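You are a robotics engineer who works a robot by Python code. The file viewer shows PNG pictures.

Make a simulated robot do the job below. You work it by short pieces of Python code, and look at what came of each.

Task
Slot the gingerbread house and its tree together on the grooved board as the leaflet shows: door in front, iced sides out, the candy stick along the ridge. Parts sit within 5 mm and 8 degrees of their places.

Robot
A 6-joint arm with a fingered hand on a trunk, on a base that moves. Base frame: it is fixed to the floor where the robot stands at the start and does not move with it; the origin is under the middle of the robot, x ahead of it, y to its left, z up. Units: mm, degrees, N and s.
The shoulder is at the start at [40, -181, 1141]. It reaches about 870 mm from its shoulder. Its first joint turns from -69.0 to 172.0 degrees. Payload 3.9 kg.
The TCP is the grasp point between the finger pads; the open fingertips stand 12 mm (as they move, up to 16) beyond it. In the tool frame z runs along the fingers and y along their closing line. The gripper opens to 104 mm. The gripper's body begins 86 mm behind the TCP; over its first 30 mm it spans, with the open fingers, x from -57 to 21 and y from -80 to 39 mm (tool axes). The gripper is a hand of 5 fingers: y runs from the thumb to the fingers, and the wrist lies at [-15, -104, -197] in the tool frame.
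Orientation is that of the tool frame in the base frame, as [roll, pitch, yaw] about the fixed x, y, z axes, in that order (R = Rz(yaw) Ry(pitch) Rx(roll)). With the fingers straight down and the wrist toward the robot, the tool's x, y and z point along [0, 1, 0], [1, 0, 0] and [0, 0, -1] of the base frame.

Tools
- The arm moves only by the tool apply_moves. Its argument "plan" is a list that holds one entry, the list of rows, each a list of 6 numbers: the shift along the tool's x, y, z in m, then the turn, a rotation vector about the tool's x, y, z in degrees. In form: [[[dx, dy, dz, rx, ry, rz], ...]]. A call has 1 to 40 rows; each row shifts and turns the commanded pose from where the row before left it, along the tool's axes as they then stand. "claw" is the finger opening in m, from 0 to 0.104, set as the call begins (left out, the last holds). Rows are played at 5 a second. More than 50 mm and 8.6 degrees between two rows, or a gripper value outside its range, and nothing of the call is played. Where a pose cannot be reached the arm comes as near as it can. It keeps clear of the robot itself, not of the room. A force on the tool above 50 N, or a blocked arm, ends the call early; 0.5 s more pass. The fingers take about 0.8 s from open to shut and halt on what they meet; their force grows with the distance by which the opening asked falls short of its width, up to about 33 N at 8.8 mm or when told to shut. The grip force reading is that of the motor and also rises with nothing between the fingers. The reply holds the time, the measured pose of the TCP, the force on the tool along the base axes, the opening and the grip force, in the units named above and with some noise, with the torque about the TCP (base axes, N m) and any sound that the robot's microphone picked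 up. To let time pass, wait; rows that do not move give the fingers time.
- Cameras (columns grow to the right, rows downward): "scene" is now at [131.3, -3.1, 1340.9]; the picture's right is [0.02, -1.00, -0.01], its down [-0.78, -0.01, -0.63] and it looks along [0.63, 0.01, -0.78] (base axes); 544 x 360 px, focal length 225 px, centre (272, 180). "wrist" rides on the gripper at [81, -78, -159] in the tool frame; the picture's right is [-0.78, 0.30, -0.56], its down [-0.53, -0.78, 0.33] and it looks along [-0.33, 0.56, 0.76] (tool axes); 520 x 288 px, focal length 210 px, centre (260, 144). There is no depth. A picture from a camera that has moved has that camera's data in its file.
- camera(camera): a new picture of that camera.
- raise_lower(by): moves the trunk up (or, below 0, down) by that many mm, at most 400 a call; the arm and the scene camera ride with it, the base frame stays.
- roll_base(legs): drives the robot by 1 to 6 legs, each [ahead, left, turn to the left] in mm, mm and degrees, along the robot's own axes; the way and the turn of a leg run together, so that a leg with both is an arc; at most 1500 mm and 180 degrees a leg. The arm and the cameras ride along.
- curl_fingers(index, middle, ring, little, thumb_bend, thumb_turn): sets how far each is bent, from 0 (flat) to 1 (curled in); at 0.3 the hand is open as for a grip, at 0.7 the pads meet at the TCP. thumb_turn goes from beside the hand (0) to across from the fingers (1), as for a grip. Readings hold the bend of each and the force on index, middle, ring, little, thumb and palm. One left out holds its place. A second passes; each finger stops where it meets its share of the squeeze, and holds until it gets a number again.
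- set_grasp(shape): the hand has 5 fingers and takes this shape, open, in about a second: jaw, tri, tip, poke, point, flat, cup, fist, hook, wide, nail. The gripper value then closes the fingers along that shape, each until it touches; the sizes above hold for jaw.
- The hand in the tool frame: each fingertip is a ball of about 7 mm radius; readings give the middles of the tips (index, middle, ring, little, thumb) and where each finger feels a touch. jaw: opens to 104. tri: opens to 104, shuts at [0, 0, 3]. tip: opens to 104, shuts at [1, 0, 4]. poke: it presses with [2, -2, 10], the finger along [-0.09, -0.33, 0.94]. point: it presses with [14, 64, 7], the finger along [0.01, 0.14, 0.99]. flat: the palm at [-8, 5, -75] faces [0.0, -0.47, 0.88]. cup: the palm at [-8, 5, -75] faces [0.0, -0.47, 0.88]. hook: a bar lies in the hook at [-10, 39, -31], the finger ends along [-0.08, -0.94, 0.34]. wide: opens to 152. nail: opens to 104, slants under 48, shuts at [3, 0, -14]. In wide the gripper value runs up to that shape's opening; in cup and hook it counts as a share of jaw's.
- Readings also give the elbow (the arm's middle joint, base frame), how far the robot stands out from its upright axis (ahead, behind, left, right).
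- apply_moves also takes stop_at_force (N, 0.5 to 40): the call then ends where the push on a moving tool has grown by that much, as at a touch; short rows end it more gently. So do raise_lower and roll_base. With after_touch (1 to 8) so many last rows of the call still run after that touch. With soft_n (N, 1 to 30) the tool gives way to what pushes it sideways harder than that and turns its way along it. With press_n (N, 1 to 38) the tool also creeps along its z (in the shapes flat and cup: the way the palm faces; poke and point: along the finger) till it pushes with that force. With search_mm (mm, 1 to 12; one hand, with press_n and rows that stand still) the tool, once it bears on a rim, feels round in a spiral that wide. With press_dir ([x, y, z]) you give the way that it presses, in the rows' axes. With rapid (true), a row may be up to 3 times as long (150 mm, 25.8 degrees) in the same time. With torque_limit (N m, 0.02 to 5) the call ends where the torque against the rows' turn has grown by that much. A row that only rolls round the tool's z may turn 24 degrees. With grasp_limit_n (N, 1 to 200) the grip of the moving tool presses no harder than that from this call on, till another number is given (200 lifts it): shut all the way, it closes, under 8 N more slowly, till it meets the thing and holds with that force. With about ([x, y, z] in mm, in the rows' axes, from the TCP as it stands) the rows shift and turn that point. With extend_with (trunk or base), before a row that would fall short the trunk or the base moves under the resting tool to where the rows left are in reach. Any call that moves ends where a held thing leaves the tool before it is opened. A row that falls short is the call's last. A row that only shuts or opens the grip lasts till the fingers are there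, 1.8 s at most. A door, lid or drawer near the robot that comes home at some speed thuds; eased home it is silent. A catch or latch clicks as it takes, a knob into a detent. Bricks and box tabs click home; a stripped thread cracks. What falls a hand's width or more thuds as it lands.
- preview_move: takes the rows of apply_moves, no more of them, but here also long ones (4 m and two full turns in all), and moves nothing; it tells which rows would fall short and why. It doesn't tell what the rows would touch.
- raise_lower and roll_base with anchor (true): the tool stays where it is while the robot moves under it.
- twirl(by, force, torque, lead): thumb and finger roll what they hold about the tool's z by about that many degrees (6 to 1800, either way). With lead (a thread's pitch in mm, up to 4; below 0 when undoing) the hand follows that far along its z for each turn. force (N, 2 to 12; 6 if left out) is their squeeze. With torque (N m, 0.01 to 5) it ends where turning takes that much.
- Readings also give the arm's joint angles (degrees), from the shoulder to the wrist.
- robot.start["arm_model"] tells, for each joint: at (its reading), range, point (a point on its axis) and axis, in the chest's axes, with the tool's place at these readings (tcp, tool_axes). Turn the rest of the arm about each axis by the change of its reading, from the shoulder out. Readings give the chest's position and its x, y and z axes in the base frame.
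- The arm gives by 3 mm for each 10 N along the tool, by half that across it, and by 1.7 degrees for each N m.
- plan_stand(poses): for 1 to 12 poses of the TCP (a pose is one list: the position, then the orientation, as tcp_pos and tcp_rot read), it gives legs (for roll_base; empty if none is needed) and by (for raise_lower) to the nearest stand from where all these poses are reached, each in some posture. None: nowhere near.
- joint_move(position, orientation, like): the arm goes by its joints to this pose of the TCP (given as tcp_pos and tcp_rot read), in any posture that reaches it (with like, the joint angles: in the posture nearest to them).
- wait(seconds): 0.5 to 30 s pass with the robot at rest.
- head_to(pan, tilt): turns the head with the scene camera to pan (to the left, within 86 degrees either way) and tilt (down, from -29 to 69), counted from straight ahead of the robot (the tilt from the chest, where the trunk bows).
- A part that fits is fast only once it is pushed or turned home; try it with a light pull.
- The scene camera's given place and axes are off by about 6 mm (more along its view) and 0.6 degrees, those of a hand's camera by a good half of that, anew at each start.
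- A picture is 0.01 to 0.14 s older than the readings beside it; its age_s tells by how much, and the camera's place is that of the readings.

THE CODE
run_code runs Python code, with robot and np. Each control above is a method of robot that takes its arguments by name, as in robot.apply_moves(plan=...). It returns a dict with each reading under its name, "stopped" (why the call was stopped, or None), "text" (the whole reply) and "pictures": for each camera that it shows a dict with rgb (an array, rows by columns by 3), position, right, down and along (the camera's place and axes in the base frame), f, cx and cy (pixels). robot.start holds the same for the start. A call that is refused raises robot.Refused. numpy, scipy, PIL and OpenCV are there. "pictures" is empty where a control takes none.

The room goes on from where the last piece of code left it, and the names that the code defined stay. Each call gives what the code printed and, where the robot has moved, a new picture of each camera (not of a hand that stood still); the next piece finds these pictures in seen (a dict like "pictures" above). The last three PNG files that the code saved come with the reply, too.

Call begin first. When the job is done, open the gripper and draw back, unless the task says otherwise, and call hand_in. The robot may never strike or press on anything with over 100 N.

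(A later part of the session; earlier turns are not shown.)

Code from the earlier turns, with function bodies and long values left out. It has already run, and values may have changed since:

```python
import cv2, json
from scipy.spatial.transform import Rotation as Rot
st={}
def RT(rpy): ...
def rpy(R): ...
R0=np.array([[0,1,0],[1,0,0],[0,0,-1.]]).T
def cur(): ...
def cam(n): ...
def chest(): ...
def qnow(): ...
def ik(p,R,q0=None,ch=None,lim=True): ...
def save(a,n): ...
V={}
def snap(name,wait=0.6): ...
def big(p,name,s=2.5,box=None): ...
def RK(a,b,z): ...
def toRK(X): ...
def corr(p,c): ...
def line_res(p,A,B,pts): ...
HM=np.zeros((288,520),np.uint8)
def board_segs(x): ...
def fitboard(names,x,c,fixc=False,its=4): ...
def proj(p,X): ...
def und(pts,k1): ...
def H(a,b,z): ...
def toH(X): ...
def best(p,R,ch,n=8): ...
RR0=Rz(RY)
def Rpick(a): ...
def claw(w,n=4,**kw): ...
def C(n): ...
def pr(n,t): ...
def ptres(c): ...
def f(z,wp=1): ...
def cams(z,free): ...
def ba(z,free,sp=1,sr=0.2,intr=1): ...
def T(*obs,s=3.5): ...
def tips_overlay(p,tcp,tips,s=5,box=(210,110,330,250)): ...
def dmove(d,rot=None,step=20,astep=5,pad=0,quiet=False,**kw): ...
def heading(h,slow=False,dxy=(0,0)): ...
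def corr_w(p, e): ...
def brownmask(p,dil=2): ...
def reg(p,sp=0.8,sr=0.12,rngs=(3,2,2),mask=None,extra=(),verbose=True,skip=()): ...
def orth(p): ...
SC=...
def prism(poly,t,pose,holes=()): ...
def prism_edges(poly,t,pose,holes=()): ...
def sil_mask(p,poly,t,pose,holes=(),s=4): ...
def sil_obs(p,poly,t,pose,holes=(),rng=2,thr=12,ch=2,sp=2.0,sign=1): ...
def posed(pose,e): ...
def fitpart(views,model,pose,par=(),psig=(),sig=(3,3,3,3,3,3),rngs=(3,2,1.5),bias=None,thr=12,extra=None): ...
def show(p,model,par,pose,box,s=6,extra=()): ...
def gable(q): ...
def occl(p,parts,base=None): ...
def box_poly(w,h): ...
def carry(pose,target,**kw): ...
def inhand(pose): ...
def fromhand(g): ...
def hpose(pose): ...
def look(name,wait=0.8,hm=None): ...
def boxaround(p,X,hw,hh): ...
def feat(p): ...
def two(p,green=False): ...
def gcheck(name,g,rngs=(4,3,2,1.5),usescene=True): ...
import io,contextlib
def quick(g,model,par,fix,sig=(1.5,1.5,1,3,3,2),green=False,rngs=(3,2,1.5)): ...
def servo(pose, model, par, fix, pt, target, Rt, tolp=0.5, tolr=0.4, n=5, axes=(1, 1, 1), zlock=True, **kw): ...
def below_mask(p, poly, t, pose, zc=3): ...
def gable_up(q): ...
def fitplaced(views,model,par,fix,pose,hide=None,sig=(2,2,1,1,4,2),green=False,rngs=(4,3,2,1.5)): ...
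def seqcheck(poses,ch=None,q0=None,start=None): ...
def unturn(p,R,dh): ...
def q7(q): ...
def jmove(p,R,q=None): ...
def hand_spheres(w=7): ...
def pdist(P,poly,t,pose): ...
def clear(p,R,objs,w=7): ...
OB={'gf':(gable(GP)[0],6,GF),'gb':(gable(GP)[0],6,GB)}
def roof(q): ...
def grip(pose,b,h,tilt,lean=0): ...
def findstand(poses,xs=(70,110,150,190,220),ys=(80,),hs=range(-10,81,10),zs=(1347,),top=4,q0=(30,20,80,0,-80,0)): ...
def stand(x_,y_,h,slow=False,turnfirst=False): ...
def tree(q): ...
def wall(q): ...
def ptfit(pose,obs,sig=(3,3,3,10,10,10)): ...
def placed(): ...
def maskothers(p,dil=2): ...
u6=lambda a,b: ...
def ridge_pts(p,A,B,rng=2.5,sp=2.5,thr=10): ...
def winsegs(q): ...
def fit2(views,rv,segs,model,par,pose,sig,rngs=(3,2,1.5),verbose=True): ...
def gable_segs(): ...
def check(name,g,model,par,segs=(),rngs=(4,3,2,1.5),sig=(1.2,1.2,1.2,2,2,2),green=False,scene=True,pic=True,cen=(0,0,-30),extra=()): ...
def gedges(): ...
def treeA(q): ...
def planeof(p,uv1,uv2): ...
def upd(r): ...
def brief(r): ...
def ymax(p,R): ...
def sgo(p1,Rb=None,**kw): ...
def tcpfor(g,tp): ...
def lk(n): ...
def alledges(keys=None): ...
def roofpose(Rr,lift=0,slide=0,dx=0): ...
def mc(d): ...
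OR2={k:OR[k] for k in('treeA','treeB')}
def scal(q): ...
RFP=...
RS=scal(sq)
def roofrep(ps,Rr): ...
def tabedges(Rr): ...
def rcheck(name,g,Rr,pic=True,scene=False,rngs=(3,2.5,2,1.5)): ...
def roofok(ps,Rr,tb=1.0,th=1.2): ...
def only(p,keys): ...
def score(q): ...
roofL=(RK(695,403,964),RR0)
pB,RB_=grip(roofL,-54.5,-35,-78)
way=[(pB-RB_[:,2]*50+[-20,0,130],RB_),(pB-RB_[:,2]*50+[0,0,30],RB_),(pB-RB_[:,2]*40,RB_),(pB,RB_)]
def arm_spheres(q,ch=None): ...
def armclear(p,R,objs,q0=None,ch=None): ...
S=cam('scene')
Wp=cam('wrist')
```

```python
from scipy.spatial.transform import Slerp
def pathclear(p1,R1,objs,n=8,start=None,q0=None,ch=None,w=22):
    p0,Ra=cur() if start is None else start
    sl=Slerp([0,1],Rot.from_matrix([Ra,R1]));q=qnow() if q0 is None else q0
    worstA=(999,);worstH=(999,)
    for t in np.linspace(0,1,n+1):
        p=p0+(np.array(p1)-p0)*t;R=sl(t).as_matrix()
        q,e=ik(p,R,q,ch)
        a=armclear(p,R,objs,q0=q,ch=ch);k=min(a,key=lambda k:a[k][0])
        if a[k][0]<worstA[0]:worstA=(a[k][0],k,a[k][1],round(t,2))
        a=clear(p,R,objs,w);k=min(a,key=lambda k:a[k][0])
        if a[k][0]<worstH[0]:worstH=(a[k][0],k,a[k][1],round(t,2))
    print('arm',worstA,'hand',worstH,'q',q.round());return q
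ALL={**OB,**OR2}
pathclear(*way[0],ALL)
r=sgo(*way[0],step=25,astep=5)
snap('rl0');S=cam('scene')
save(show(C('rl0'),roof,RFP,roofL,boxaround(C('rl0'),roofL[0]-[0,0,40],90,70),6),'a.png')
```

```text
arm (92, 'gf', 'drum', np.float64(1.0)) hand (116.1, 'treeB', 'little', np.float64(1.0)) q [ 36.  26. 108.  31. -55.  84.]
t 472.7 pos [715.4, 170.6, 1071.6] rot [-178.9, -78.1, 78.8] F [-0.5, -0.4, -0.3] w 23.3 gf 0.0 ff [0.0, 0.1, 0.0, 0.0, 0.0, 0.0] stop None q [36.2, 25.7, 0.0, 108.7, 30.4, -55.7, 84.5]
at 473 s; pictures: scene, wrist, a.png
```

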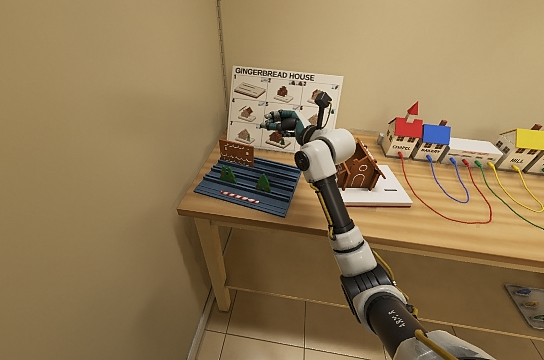

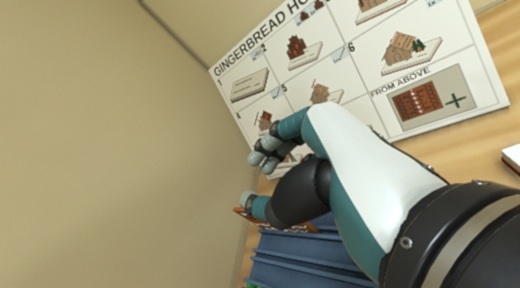

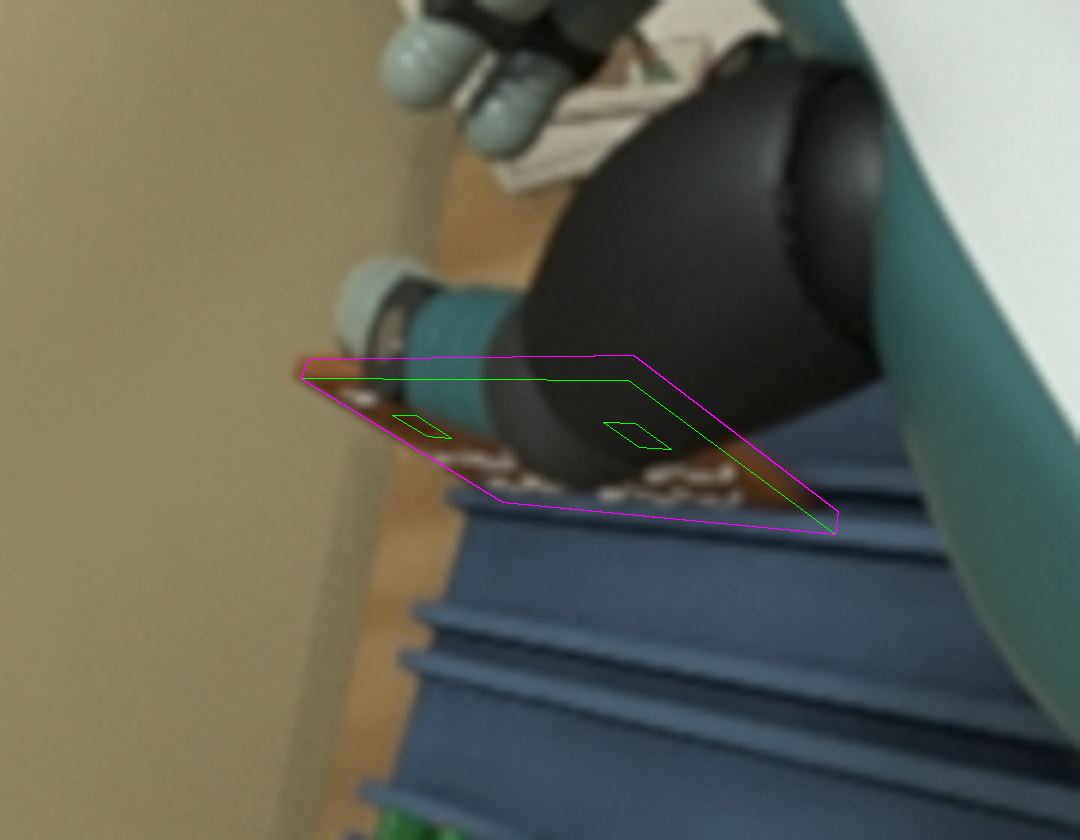

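```python
p1=pB-22*RB_[:,2]+[0,0,45]
pathclear(p1,RB_,ALL)
r=sgo(p1,RB_,step=15,astep=4)
snap('rl1');S=cam('scene')
save(show(C('rl1'),roof,RFP,roofL,boxaround(C('rl1'),roofL[0]-[0,0,40],90,70),6),'a.png');big(S,'s.png',6,(200,100,400,240))
```

```text
arm (35, 'wl', 'drum', np.float64(1.0)) hand (58.1, 'rails', 'little', np.float64(1.0)) q [ 33.  19.  95.  31. -42.  73.]
t 475.2 pos [741.8, 198.4, 979.3] rot [179.0, -78.2, 80.9] F [0.6, -0.6, 0.4] w 23.3 gf 0.1 ff [0.0, 0.0, 0.0, 0.0, 0.0, 0.0] stop None q [33.4, 18.8, 0.0, 95.9, 30.5, -42.3, 73.5]
at 476 s; pictures: scene, wrist, a.png, s.png
```

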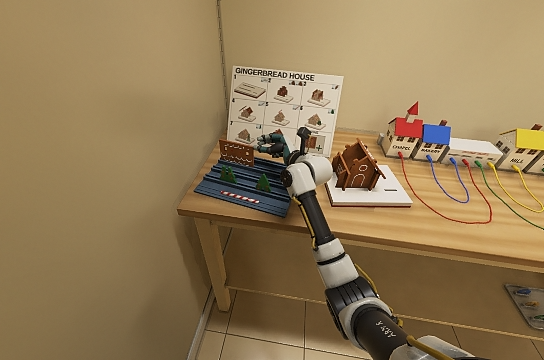

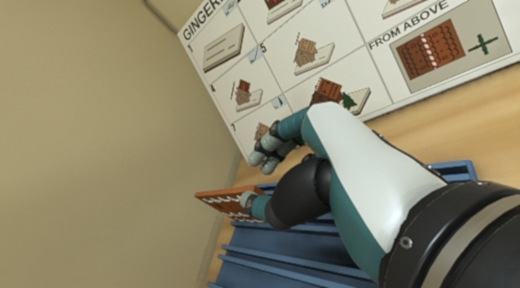

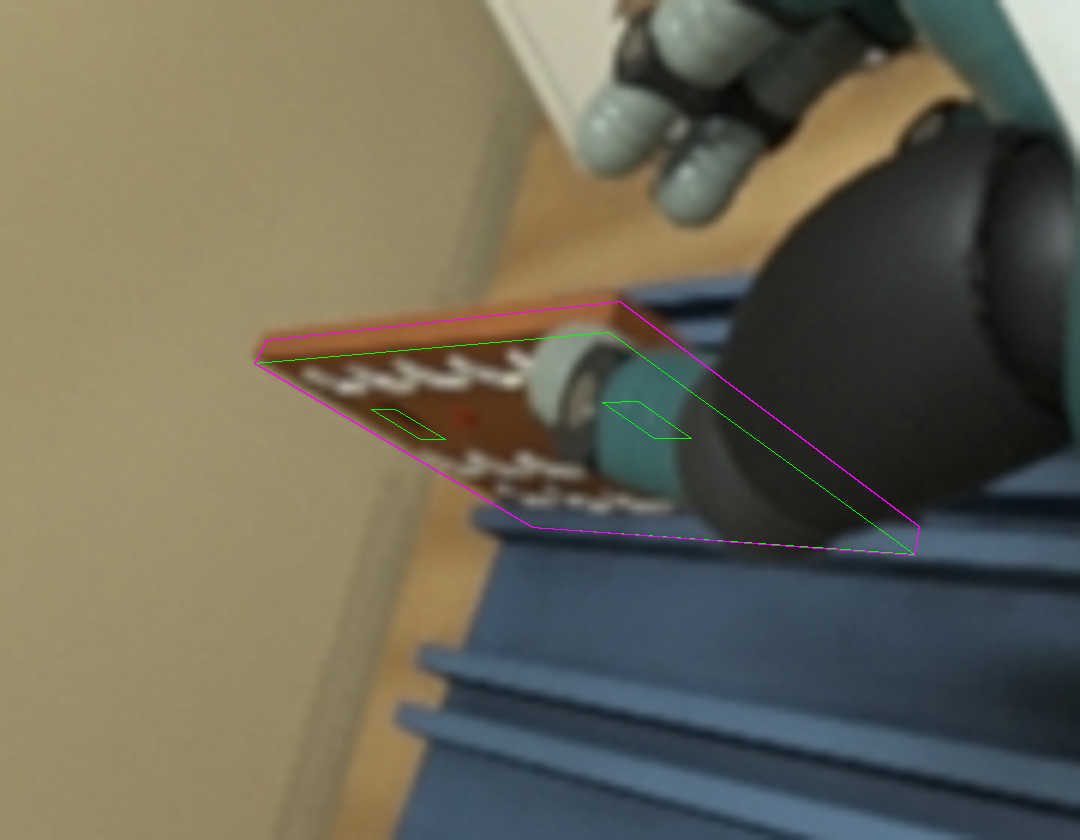

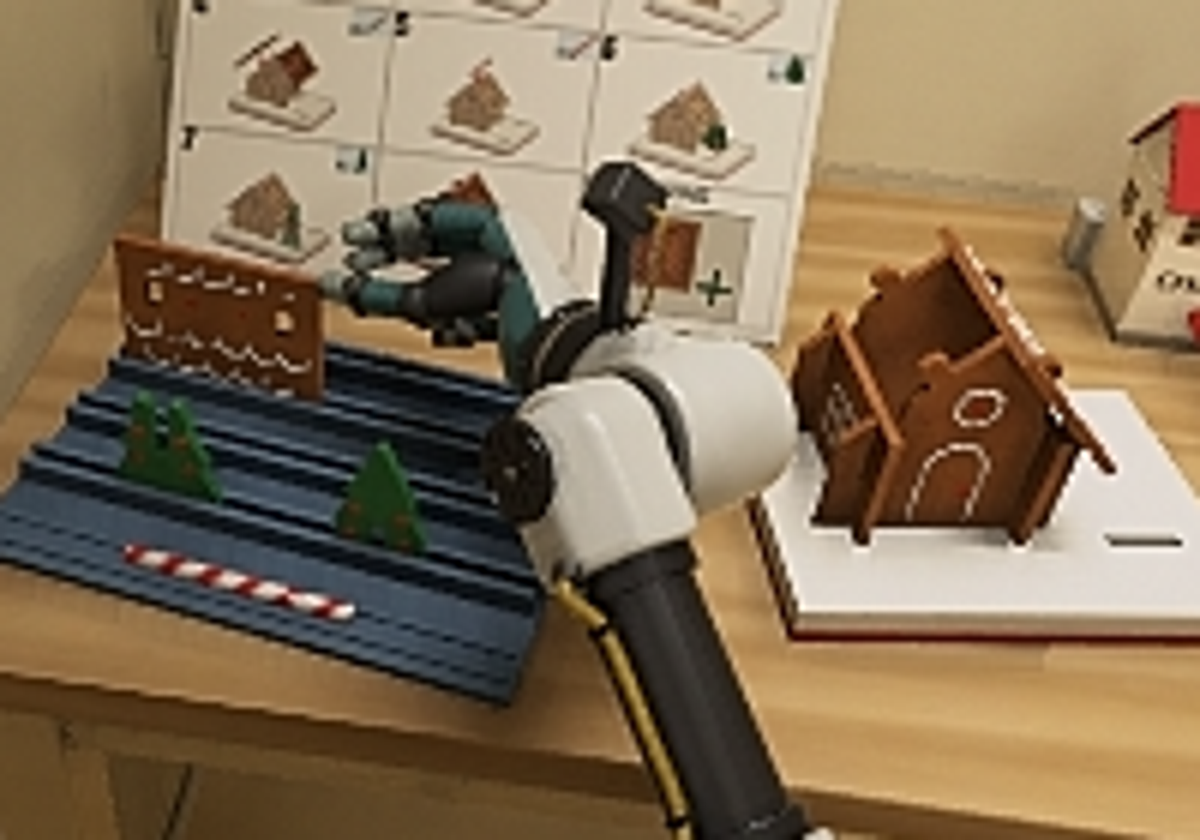

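```python
roofL=(RK(696,403,964),RR0)
pB,RB_=grip(roofL,-54.5,-35,-78)
p1=pB-20*RB_[:,2]+[0,0,-2]
pathclear(p1,RB_,ALL)
r=sgo(p1,RB_,step=8,astep=2,stop_at_force=4)
snap('rl2');S=cam('scene')
save(show(C('rl2'),roof,RFP,roofL,boxaround(C('rl2'),roofL[0]-[0,0,40],90,70),6),'a.png');save(show(corr(S,SC),roof,RFP,roofL,(205,120,305,200),10),'b.png')
print(toRK(cur()[0]),toRK(pB))
```

```text
arm (15, 'gf', 'drum', np.float64(1.0)) hand (10.6, 'rails', 'little', np.float64(1.0)) q [ 31.  18.  91.  34. -36.  69.]
t 478.1 pos [740.4, 197.4, 930.6] rot [179.5, -77.8, 80.5] F [-0.7, 0.2, 0.1] w 23.3 gf 0.1 ff [0.0, 0.1, 0.0, 0.0, 0.0, 0.0] stop None q [30.3, 17.8, 0.0, 92.2, 32.5, -36.5, 69.1]
[694.5  323.72 931.1 ] [696.   345.08 929.73]
at 479 s; pictures: scene, wrist, a.png, b.png
```

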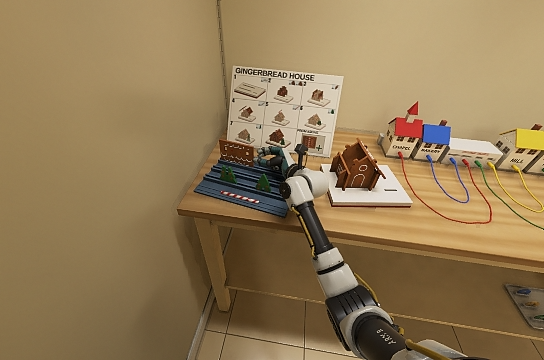

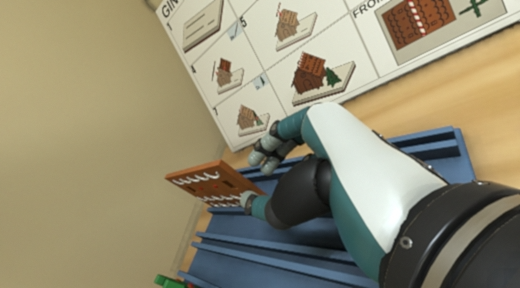

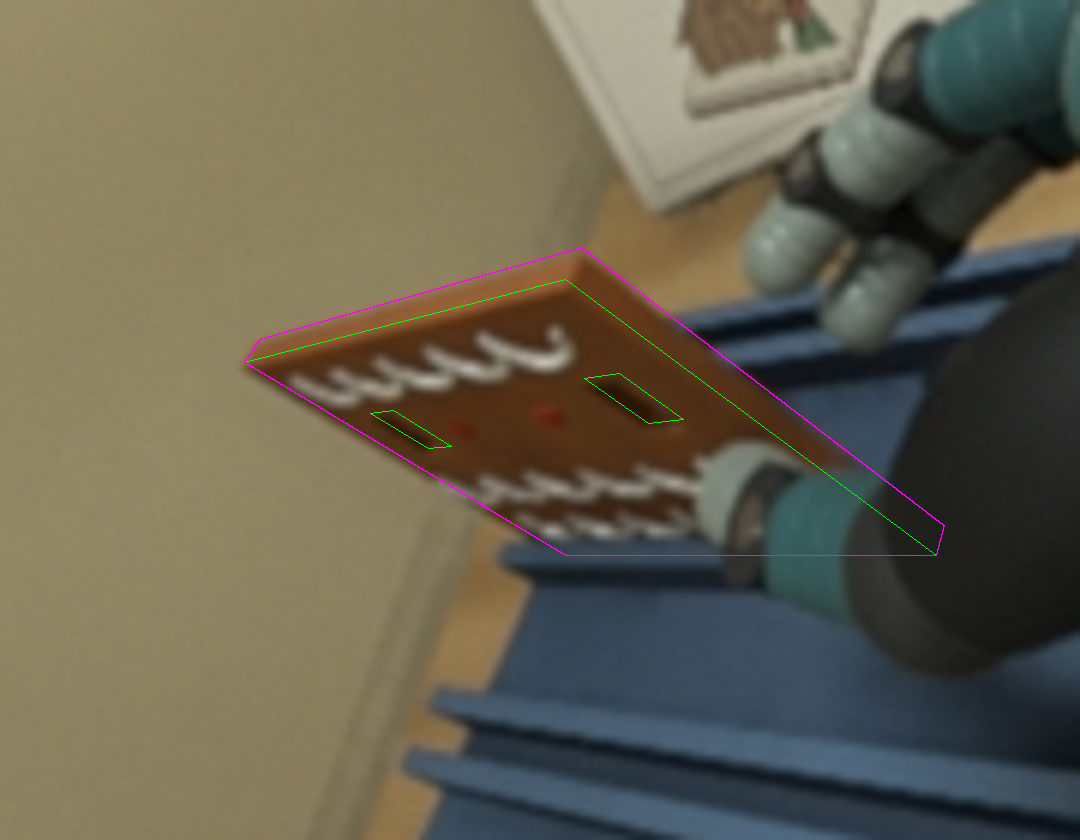

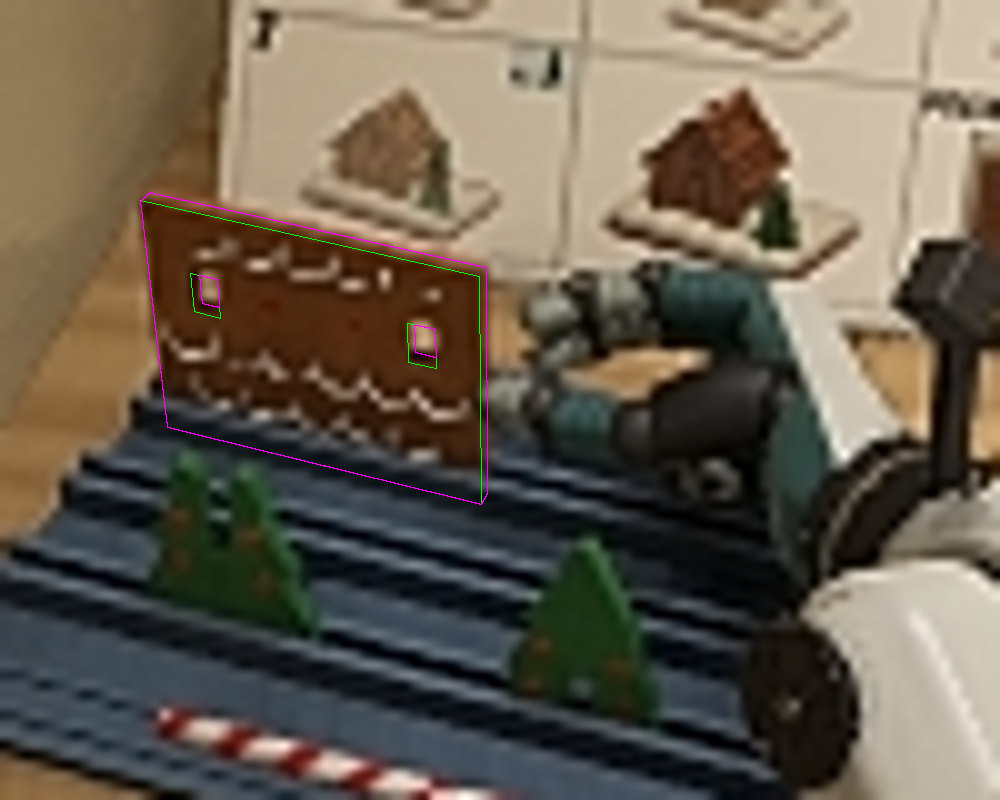

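```python
def wview(n):
    p=C(n);p['mask']=HM.copy();cv2.circle(p['mask'],(262,160),22,1,-1);cv2.circle(p['mask'],(247,200),10,1,-1);return p
ps,_=fitpart(two(wview('rl2'))[:1],lambda q:roof(RFP),roofL,sig=(1.5,1.5,0.5,0.5,1.5,1),rngs=(2.5,2,1.5))
print(toRK(ps[0]),rpy(RR0.T@ps[1]))
pB,RB_=grip((ps[0],RR0),-54.5,-35,-78)
print(toRK(pB))
r=sgo(pB,RB_,step=5,astep=2,stop_at_force=3)
snap('rl3');S=cam('scene')
save(show(C('rl3'),roof,RFP,ps,boxaround(C('rl3'),roofL[0]-[0,0,40],90,70),6),'a.png');save(show(corr(S,SC),roof,RFP,roofL,(205,120,305,200),10),'b.png')
print(toRK(cur()[0]),toRK(pB));print(st['finger tips'] if 'finger tips' in st else st.keys())
```

```text
fit n [35] med 0.04 [-1.32 -0.18 -0.06 -0.07 -3.03 -0.15]
  sd [0.53 1.36 0.46 0.39 0.35 0.43]
[694.68 402.82 963.94] [-0.07 -3.03 -0.15]
[694.68 344.9  929.66]
t 480.1 pos [744.2, 218.6, 930.4] rot [179.5, -78.1, 80.4] F [-0.7, 0.0, -0.4] w 23.3 gf 0.2 ff [0.0, 0.0, 0.0, 0.0, 0.1, 0.1] stop None q [32.8, 14.6, 0.0, 89.2, 30.9, -36.1, 67.7]
[694.43 345.24 930.3 ] [694.68 344.9  929.66]
dict_keys(['stopped', 'text', 'clock', 'tcp_pos', 'tcp_rot', 'contact_force', 'moment', 'gripper_width', 'grip_force', 'shape', 'bend', 'finger forces', 'fingertips', 'joint angles', 'elbow', 'trunk travel left (down, up)', 'robot x, y, heading', 'stands out', 'chest position', 'chest axes', 'head pan, tilt', 'the hand was carried 20.0 mm aside', "joints allow a turn about the tool's z of", 'mean force', 'out of reach, approached as far as the arm can', 'touch', 'stopped in row 5', 'stopped in row 12', 'stopped in row 4', 'stopped in row 14', 'stopped in row 10'])
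at 481 s; pictures: scene, wrist, a.png, b.png
```

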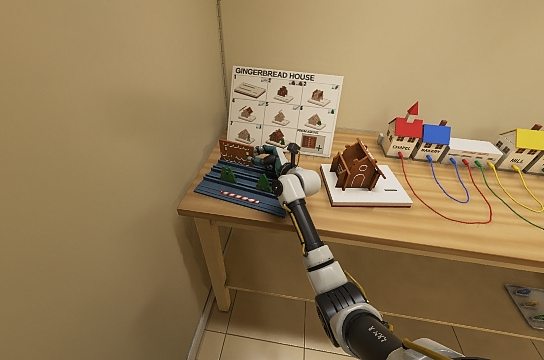

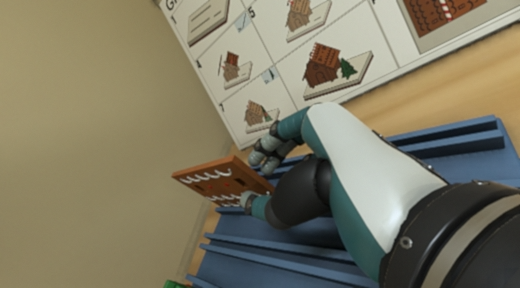

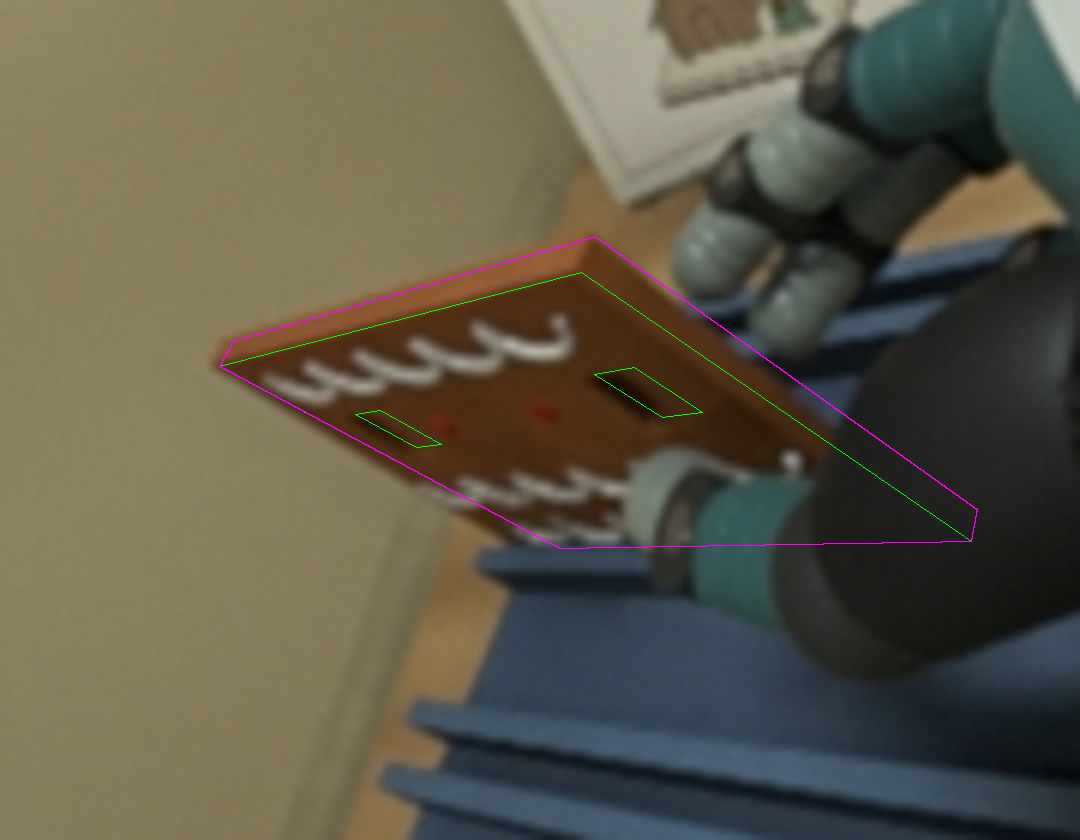

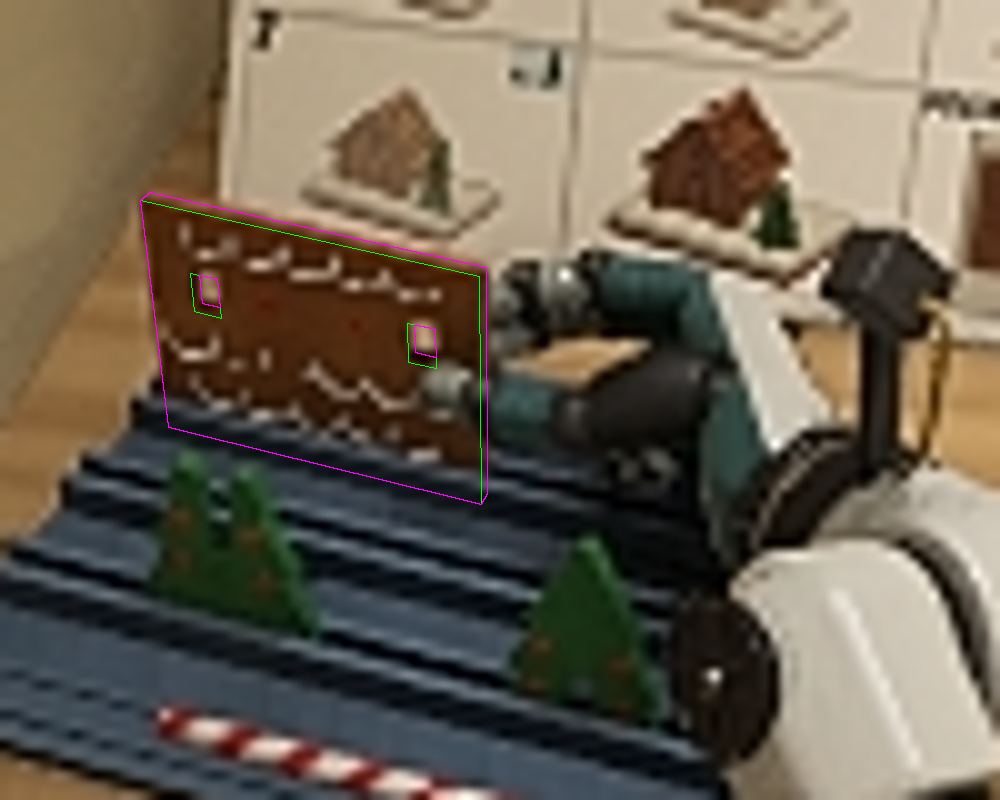

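```python
Wv=wview('rl3');Wv['hmask']=Wv['mask']
ps=fit2(two(Wv)[:1],Wv,RS,roof,RFP,(RK(695.5,403,964),RR0),(1.5,1.5,0.7,0.4,1,1),(3,2.5,2,1.5))
print(toRK(ps[0]),rpy(RR0.T@ps[1]))
tips=np.array(st['fingertips']);print(tips)
p0,Ra=cur()
for t in tips: print(((p0+Ra@t if np.abs(t).max()<200 else t)-ps[0])@ps[1])
save(show(Wv,roof,RFP,ps,boxaround(Wv,roofL[0]-[0,0,40],70,55),8,[(ps[0]+ps[1]@A,ps[0]+ps[1]@B) for A,B in RS]),'a.png')
```

```text
fit n [29] 29 med 0.05 [0.35 3.46 0.15 0.48 0.   0.39] sd [0.56 1.21 0.53 0.37 0.34 0.34]
[695.85 406.46 964.15] [0.48 0.   0.39]
[[  9.3  18.7   4.2]
 [ -7.8  19.5   3.8]
 [-25.9  -6.6 -55.2]
 [-36.2  -7.8 -61.5]
 [ -0.3 -20.9   3.4]]
[ 16.9  -55.55 -25.14]
[ 17.67 -59.58 -41.76]
[  -8.88 -120.88  -46.91]
[ -10.14 -129.22  -55.63]
[-22.72 -58.08 -34.35]
at 481 s; pictures: a.png
```

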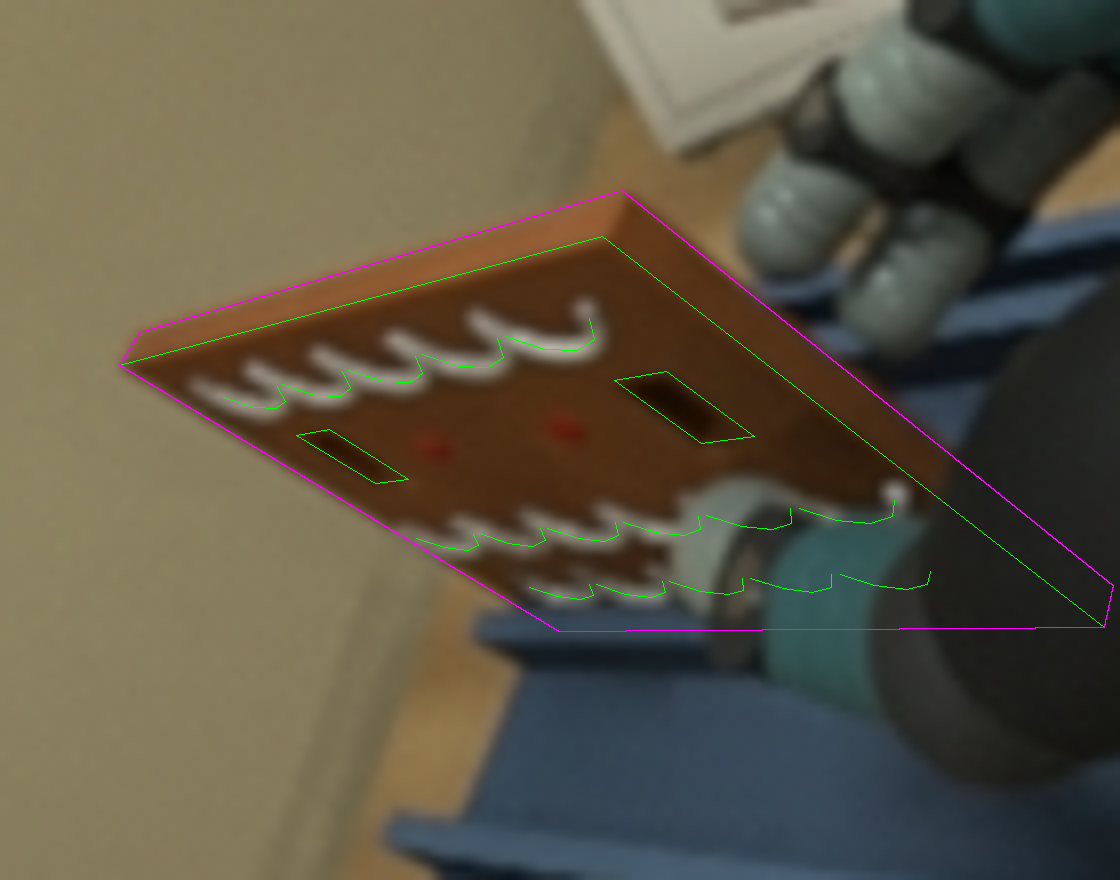

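```python
for n in ['rl1','rl2','rl3']:
    Wv=wview(n);Wv['hmask']=Wv['mask']
    ps=fit2(two(Wv)[:1],Wv,RS,roof,RFP,(RK(695.5,405,964),RR0),(2,3,1.5,0.3,1,1),(3,2.5,2,1.5))
    print(n,toRK(ps[0]),rpy(RR0.T@ps[1]))
Sc=corr(S,SC);Sc['mask']=np.zeros(Sc['rgb'].shape[:2],np.uint8);cv2.circle(Sc['mask'],(255,154),7,1,-1)
ps2,_=fitpart(two(Sc)[:1],lambda q:roof(RFP),(RK(695.5,405,964),RR0),sig=(1,3,2,0.3,1,1),rngs=(1.5,1.5,1))
print(toRK(ps2[0]))
vs=[two(wview(n))[0] for n in ['rl2','rl3']]+two(Sc)[:1]
Wv=wview('rl3');Wv['hmask']=Wv['mask']
ps=fit2(vs,Wv,RS,roof,RFP,(RK(695.5,405,964),RR0),(2,3,1.5,0.3,1,1),(2,1.5,1.5));print(toRK(ps[0]),rpy(RR0.T@ps[1]))
```

```text
fit n [23] 13 med 0.07 [ 1.74  1.2  -0.15  0.02  0.02  0.01] sd [0.76 2.45 1.11 0.29 0.44 0.38]
rl1 [697.24 406.2  963.85] [0.02 0.02 0.01]
fit n [31] 35 med 0.07 [ 0.31  0.35 -0.9   0.3   0.01  0.33] sd [0.69 1.54 0.66 0.35 0.31 0.31]
rl2 [695.81 405.35 963.1 ] [0.3  0.   0.33]
fit n [30] 29 med 0.06 [ 0.34  1.48  0.17  0.5  -0.02  0.4 ] sd [0.67 1.42 0.64 0.32 0.34 0.32]
rl3 [695.84 406.48 964.17] [ 0.5  -0.02  0.4 ]
fit n [16] med 0.1 [ 0.25 -2.03  1.8   0.   -0.08 -0.08]
  sd [1.09 1.47 0.96 0.29 1.   0.9 ]
[695.75 402.97 965.8 ]
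fit n [28, 30, 16] 28 med 0.3 [-0.69 -1.01  0.9   0.18 -0.34  0.22] sd [0.72 1.66 0.67 0.35 0.41 0.36]
[694.81 403.99 964.9 ] [ 0.18 -0.35  0.22]
at 481 s; pictures: none, as the robot has not moved
```

```python
roofL=(RK(695.8,405.7,963.8),RR0)
pB,RB_=grip(roofL,-55,-34,-81)
pathclear(pB,RB_,ALL)
r=sgo(pB+0.8*RB_[:,1]*0,RB_,step=2,astep=1,stop_at_force=3)
r=claw(13,3);brief(r)
p0,Ra=cur()
for t in np.array(st['fingertips']): print((p0+Ra@t-roofL[0])@roofL[1])
snap('rl4');Wv=wview('rl4');Wv['hmask']=Wv['mask']
ps=fit2(two(Wv)[:1],Wv,RS,roof,RFP,roofL,(2,2,1.5,0.3,1,1),(3,2.5,2,1.5));print(toRK(ps[0]),rpy(RR0.T@ps[1]))
save(show(Wv,roof,RFP,ps,boxaround(Wv,roofL[0]-[0,0,40],70,55),8,[(ps[0]+ps[1]@A,ps[0]+ps[1]@B) for A,B in RS]),'a.png')
```

```text
arm (18, 'board', 'drum', np.float64(1.0)) hand (6.3, 'rails', 'little', np.float64(1.0)) q [ 33.  15.  88.  34. -33.  67.]
t 481.7 pos [747.2, 220.3, 929.6] rot [-179.7, -80.9, 79.6] F [0.1, 0.0, 0.1] w 23.3 gf 0.1 ff [0.0, 0.0, 0.0, 0.0, 0.0, 0.0] stop None q [32.7, 14.6, 0.0, 88.0, 33.3, -33.1, 67.0]
t 483.1 pos [747.2, 220.2, 929.5] rot [-179.7, -80.9, 79.6] F [0.8, 1.0, -0.9] w 13.0 gf 0.0 ff [0.0, 0.0, 0.0, 0.0, 0.0, 0.1] stop None q [32.7, 14.6, 0.0, 88.0, 33.3, -33.1, 67.0]
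[ 15.1  -53.28 -27.31]
[ 14.88 -55.39 -42.37]
[  -5.26 -116.84  -51.14]
[  -7.07 -123.7   -60.47]
[-14.21 -55.91 -34.96]
fit n [30] 30 med 0.08 [-0.25  0.11 -0.76  0.15 -0.04  0.18] sd [0.6  1.32 0.53 0.26 0.35 0.28]
[695.55 405.81 963.04] [ 0.15 -0.04  0.18]
at 484 s; pictures: scene, wrist, a.png
```

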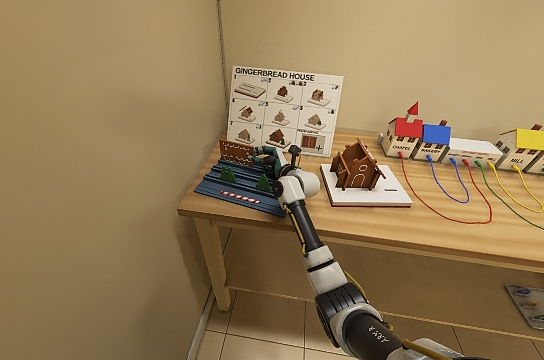

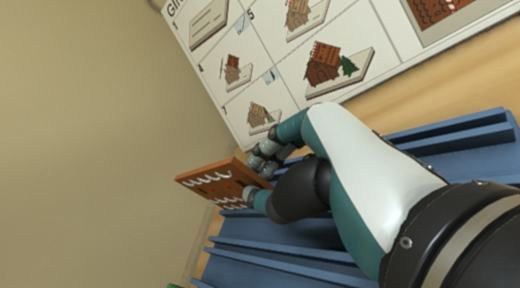

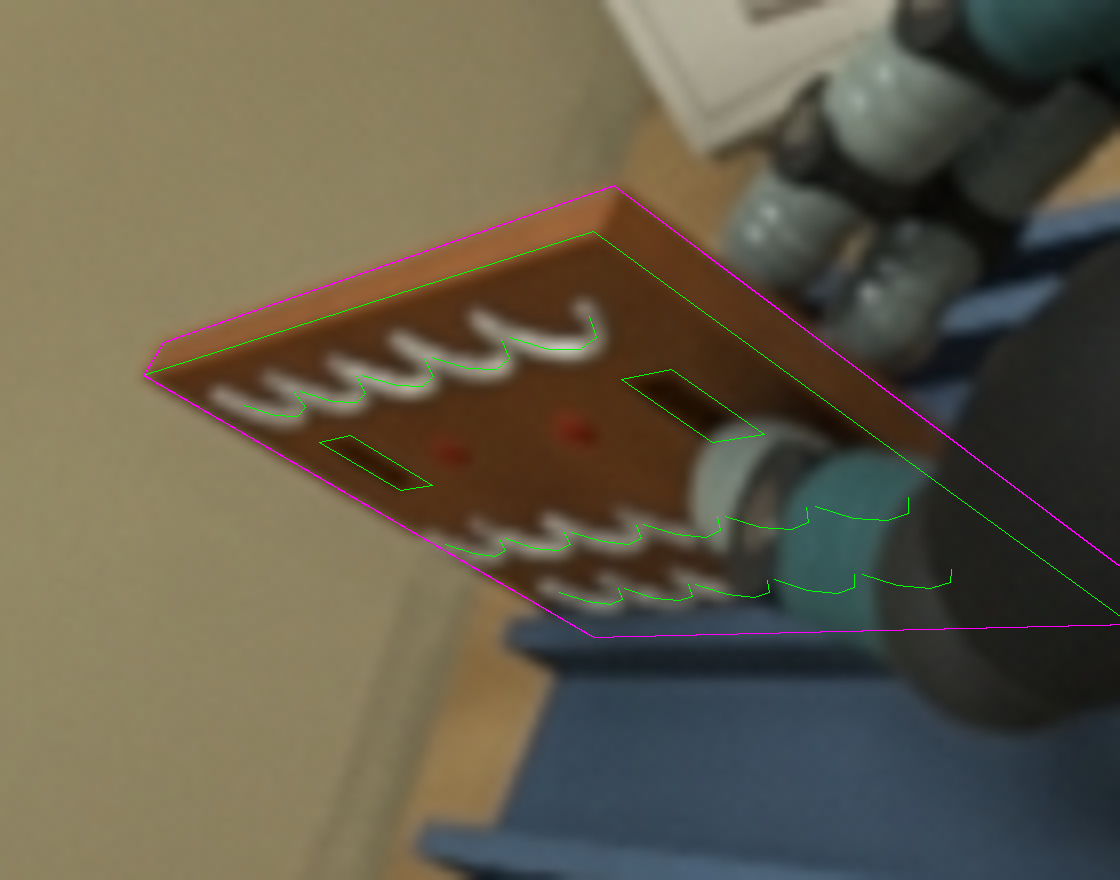

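```python
r=claw(0,7,grasp_limit_n=14);brief(r)
def wfit(n,pose,sig=(1,1,1,2,2,2),rngs=(3,2.5,2,1.5),pic='a.png',model=None,par=None,segs=None):
    snap(n);Wv=wview(n);Wv['hmask']=Wv['mask']
    ps=fit2(two(Wv)[:1],Wv,RS,roof,RFP,pose,sig,rngs)
    if pic:save(show(Wv,roof,RFP,ps,boxaround(Wv,ps[0]+ps[1]@[0,0,-40],70,55),8,[(ps[0]+ps[1]@A,ps[0]+ps[1]@B) for A,B in RS]),pic)
    g=inhand(ps);print(toRK(ps[0]),rpy(RR0.T@ps[1]),'in hand',g[0],rpy(R0@g[1]))
    print(np.array([(t-g[0])@g[1] for t in np.array(st['fingertips'])[[0,1,4]]]))
    return ps,g
ps,g=wfit('rl5',roofL)
r=dmove([0,0,20],step=4,astep=2,stop_at_force=6)
ps,g=wfit('rl6',fromhand(g),pic='b.png')
```

```text
t 486.2 pos [747.2, 220.3, 929.5] rot [-179.7, -80.9, 79.5] F [-0.4, -0.7, 0.0] w 2.0 gf 13.9 ff [6.5, 6.8, 0.0, 0.1, 13.2, 0.0] stop None q [32.7, 14.5, 0.0, 88.0, 33.2, -33.1, 67.0]
fit n [30] 28 med 0.09 [ 0.89  0.04 -0.57  0.5   0.46  0.86] sd [0.48 0.86 0.41 0.33 0.41 0.37]
[696.69 405.74 963.23] [0.5  0.45 0.86] in hand [42.52 -0.67 52.21] [-80.41   1.05  -0.24]
[[  7.83 -53.2  -25.78]
 [  7.82 -55.39 -42.95]
 [ -9.04 -54.82 -34.2 ]]
t 488.2 pos [745.5, 220.8, 948.4] rot [-180.0, -80.8, 79.8] F [-1.1, -0.9, -1.3] w 2.0 gf 13.5 ff [6.0, 7.2, 0.0, 0.0, 13.3, 0.0] stop None q [33.6, 14.8, 0.0, 89.9, 31.5, -35.6, 69.3]
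fit n [32] 19 med 0.07 [-1.07  0.97  0.2  -0.34 -1.7   3.29] sd [1.16 1.86 0.9  0.43 0.64 0.59]
[693.79 407.04 982.24] [ 0.04 -1.31  4.16] in hand [42.9  -1.86 53.19] [-80.65   4.02   1.98]
[[  5.1  -54.5  -26.51]
 [  4.46 -56.57 -43.69]
 [-12.07 -55.09 -34.43]]
at 489 s; pictures: scene, wrist, a.png, b.png
```

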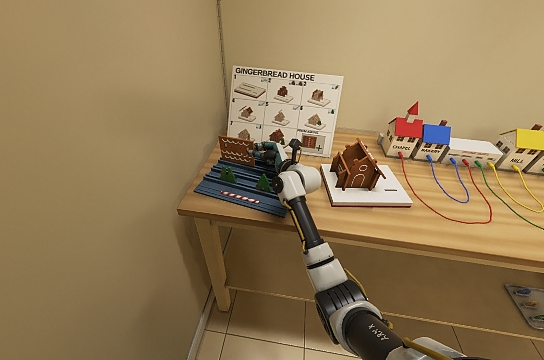

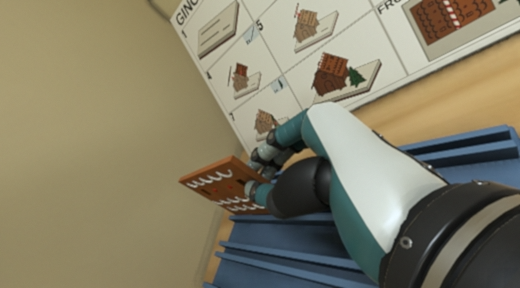

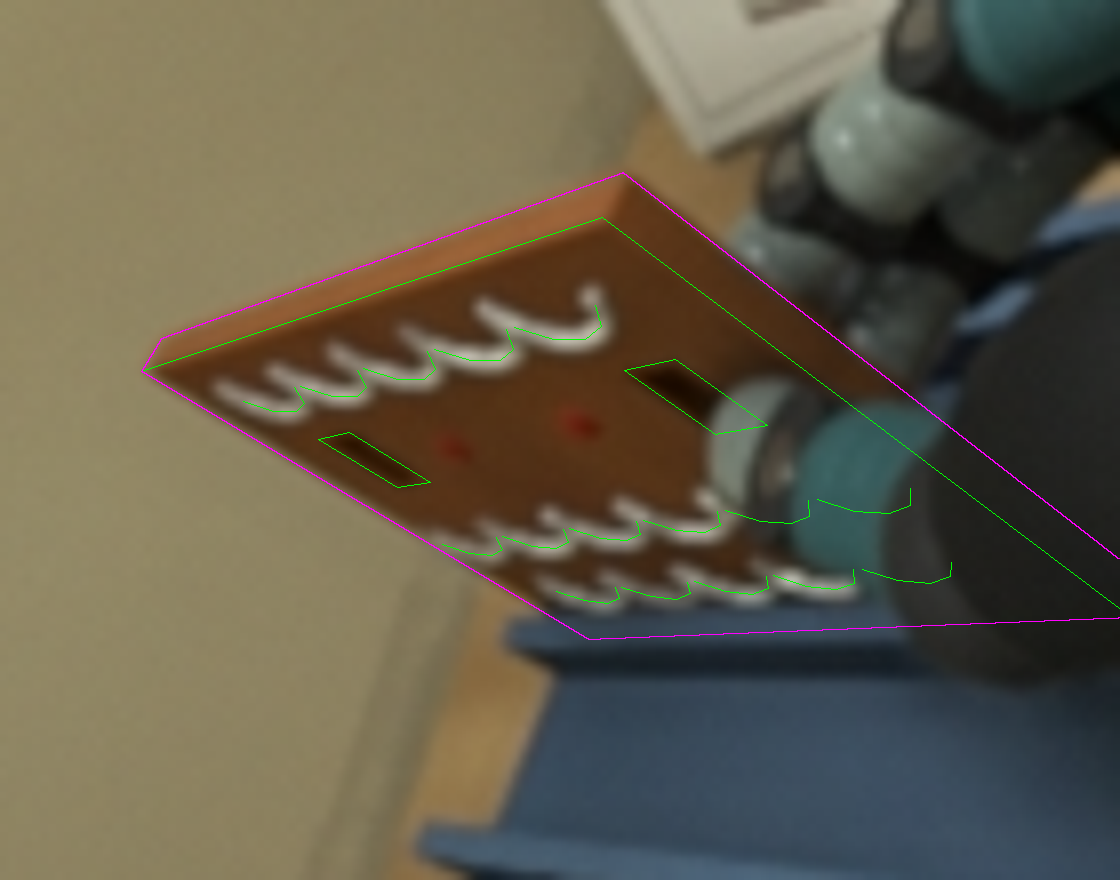

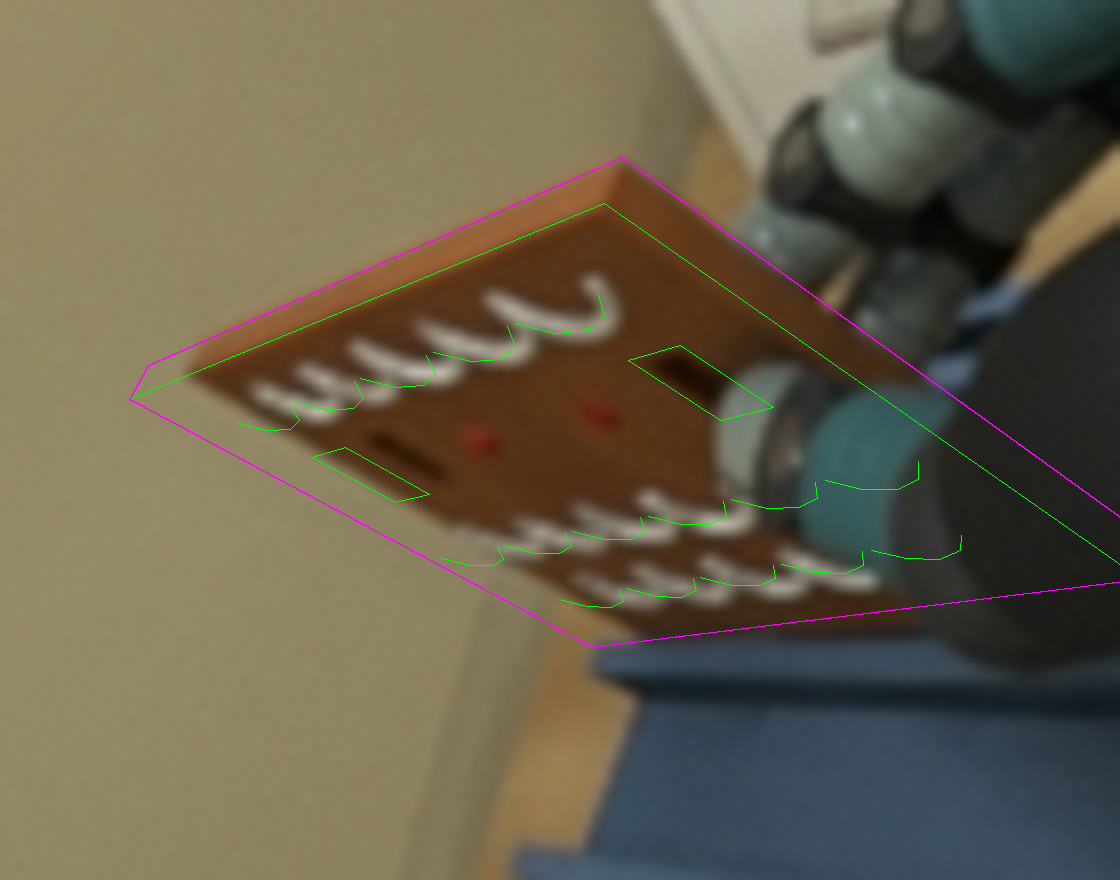

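```python
def rotabout(pose,c_,rv):
    D=Rot.from_rotvec(pose[1]@np.array(rv,float),degrees=True).as_matrix();X=pose[0]+pose[1]@np.array(c_,float)
    return X+D@(pose[0]-X),D@pose[1]
g5=(np.array([42.52,-0.67,52.21]),R0.T@RT([-80.41,1.05,-0.24]))
def nobs(Wv,ps):
    poly,t,holes=roof(RFP)
    n=sum(len(x[1]) for x in sil_obs(two(Wv)[0],poly,t,ps,holes,rng=1.0))
    n2=sum(len(ridge_pts(Wv,ps[0]+ps[1]@A,ps[0]+ps[1]@B,1.0)) for A,B in RS);return n,n2
def multi(Wv,pose,cands,c_=(0,-55,-34),sig=(0.7,0.7,0.7,3,2,3)):
    out=[]
    for rv in cands:
        with contextlib.redirect_stdout(io.StringIO()):
            try: ps=fit2(two(Wv)[:1],Wv,RS,roof,RFP,rotabout(pose,c_,rv),sig,(3,2,1.5))
            except Exception: continue
        out.append((sum(nobs(Wv,ps)),rv,ps))
    out.sort(key=lambda t:-t[0])
    for o in out[:3]:print(o[0],o[1],rpy(pose[1].T@o[2][1]),(o[2][0]+o[2][1]@c_-pose[0])@pose[1])
    return out[0][2]
snap('rl7');Wv=wview('rl7');Wv['hmask']=Wv['mask'];S=cam('scene')
ps=multi(Wv,fromhand(g5),[(a,0,c) for a in (0,-4,-8,-12) for c in (-3,0,3)])
save(show(Wv,roof,RFP,ps,boxaround(Wv,ps[0]+ps[1]@[0,0,-40],70,55),8,[(ps[0]+ps[1]@A,ps[0]+ps[1]@B) for A,B in RS]),'a.png')
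save(show(corr(S,SC),roof,RFP,ps,(205,120,305,200),10),'b.png')
print(toRK(ps[0]+ps[1]@[0,61,-94.3]),toRK(ps[0]+ps[1]@[0,-61,-94.3]),st['mean force'],st['finger forces'])
print(np.abs(V['rl7']['rgb'].astype(float)-V['rl6']['rgb'])[150:220,170:270].mean())
```

```text
58 (0, 0, 0) [-2.24  0.58  0.79] [  0.27 -53.62 -34.16]
58 (-4, 0, 3) [-2.28  0.55  0.8 ] [  0.21 -53.76 -34.07]
57 (-4, 0, 0) [-2.57  0.76  0.45] [ -0.06 -54.08 -33.93]
[692.39 466.76 884.6 ] [696.21 344.88 888.53] [0.26, 0.0, -0.69] [6.3, 7.1, 0.1, 0.0, 13.2, 0.0]
5.413619047619048
at 489 s; pictures: scene, wrist, a.png, b.png
```

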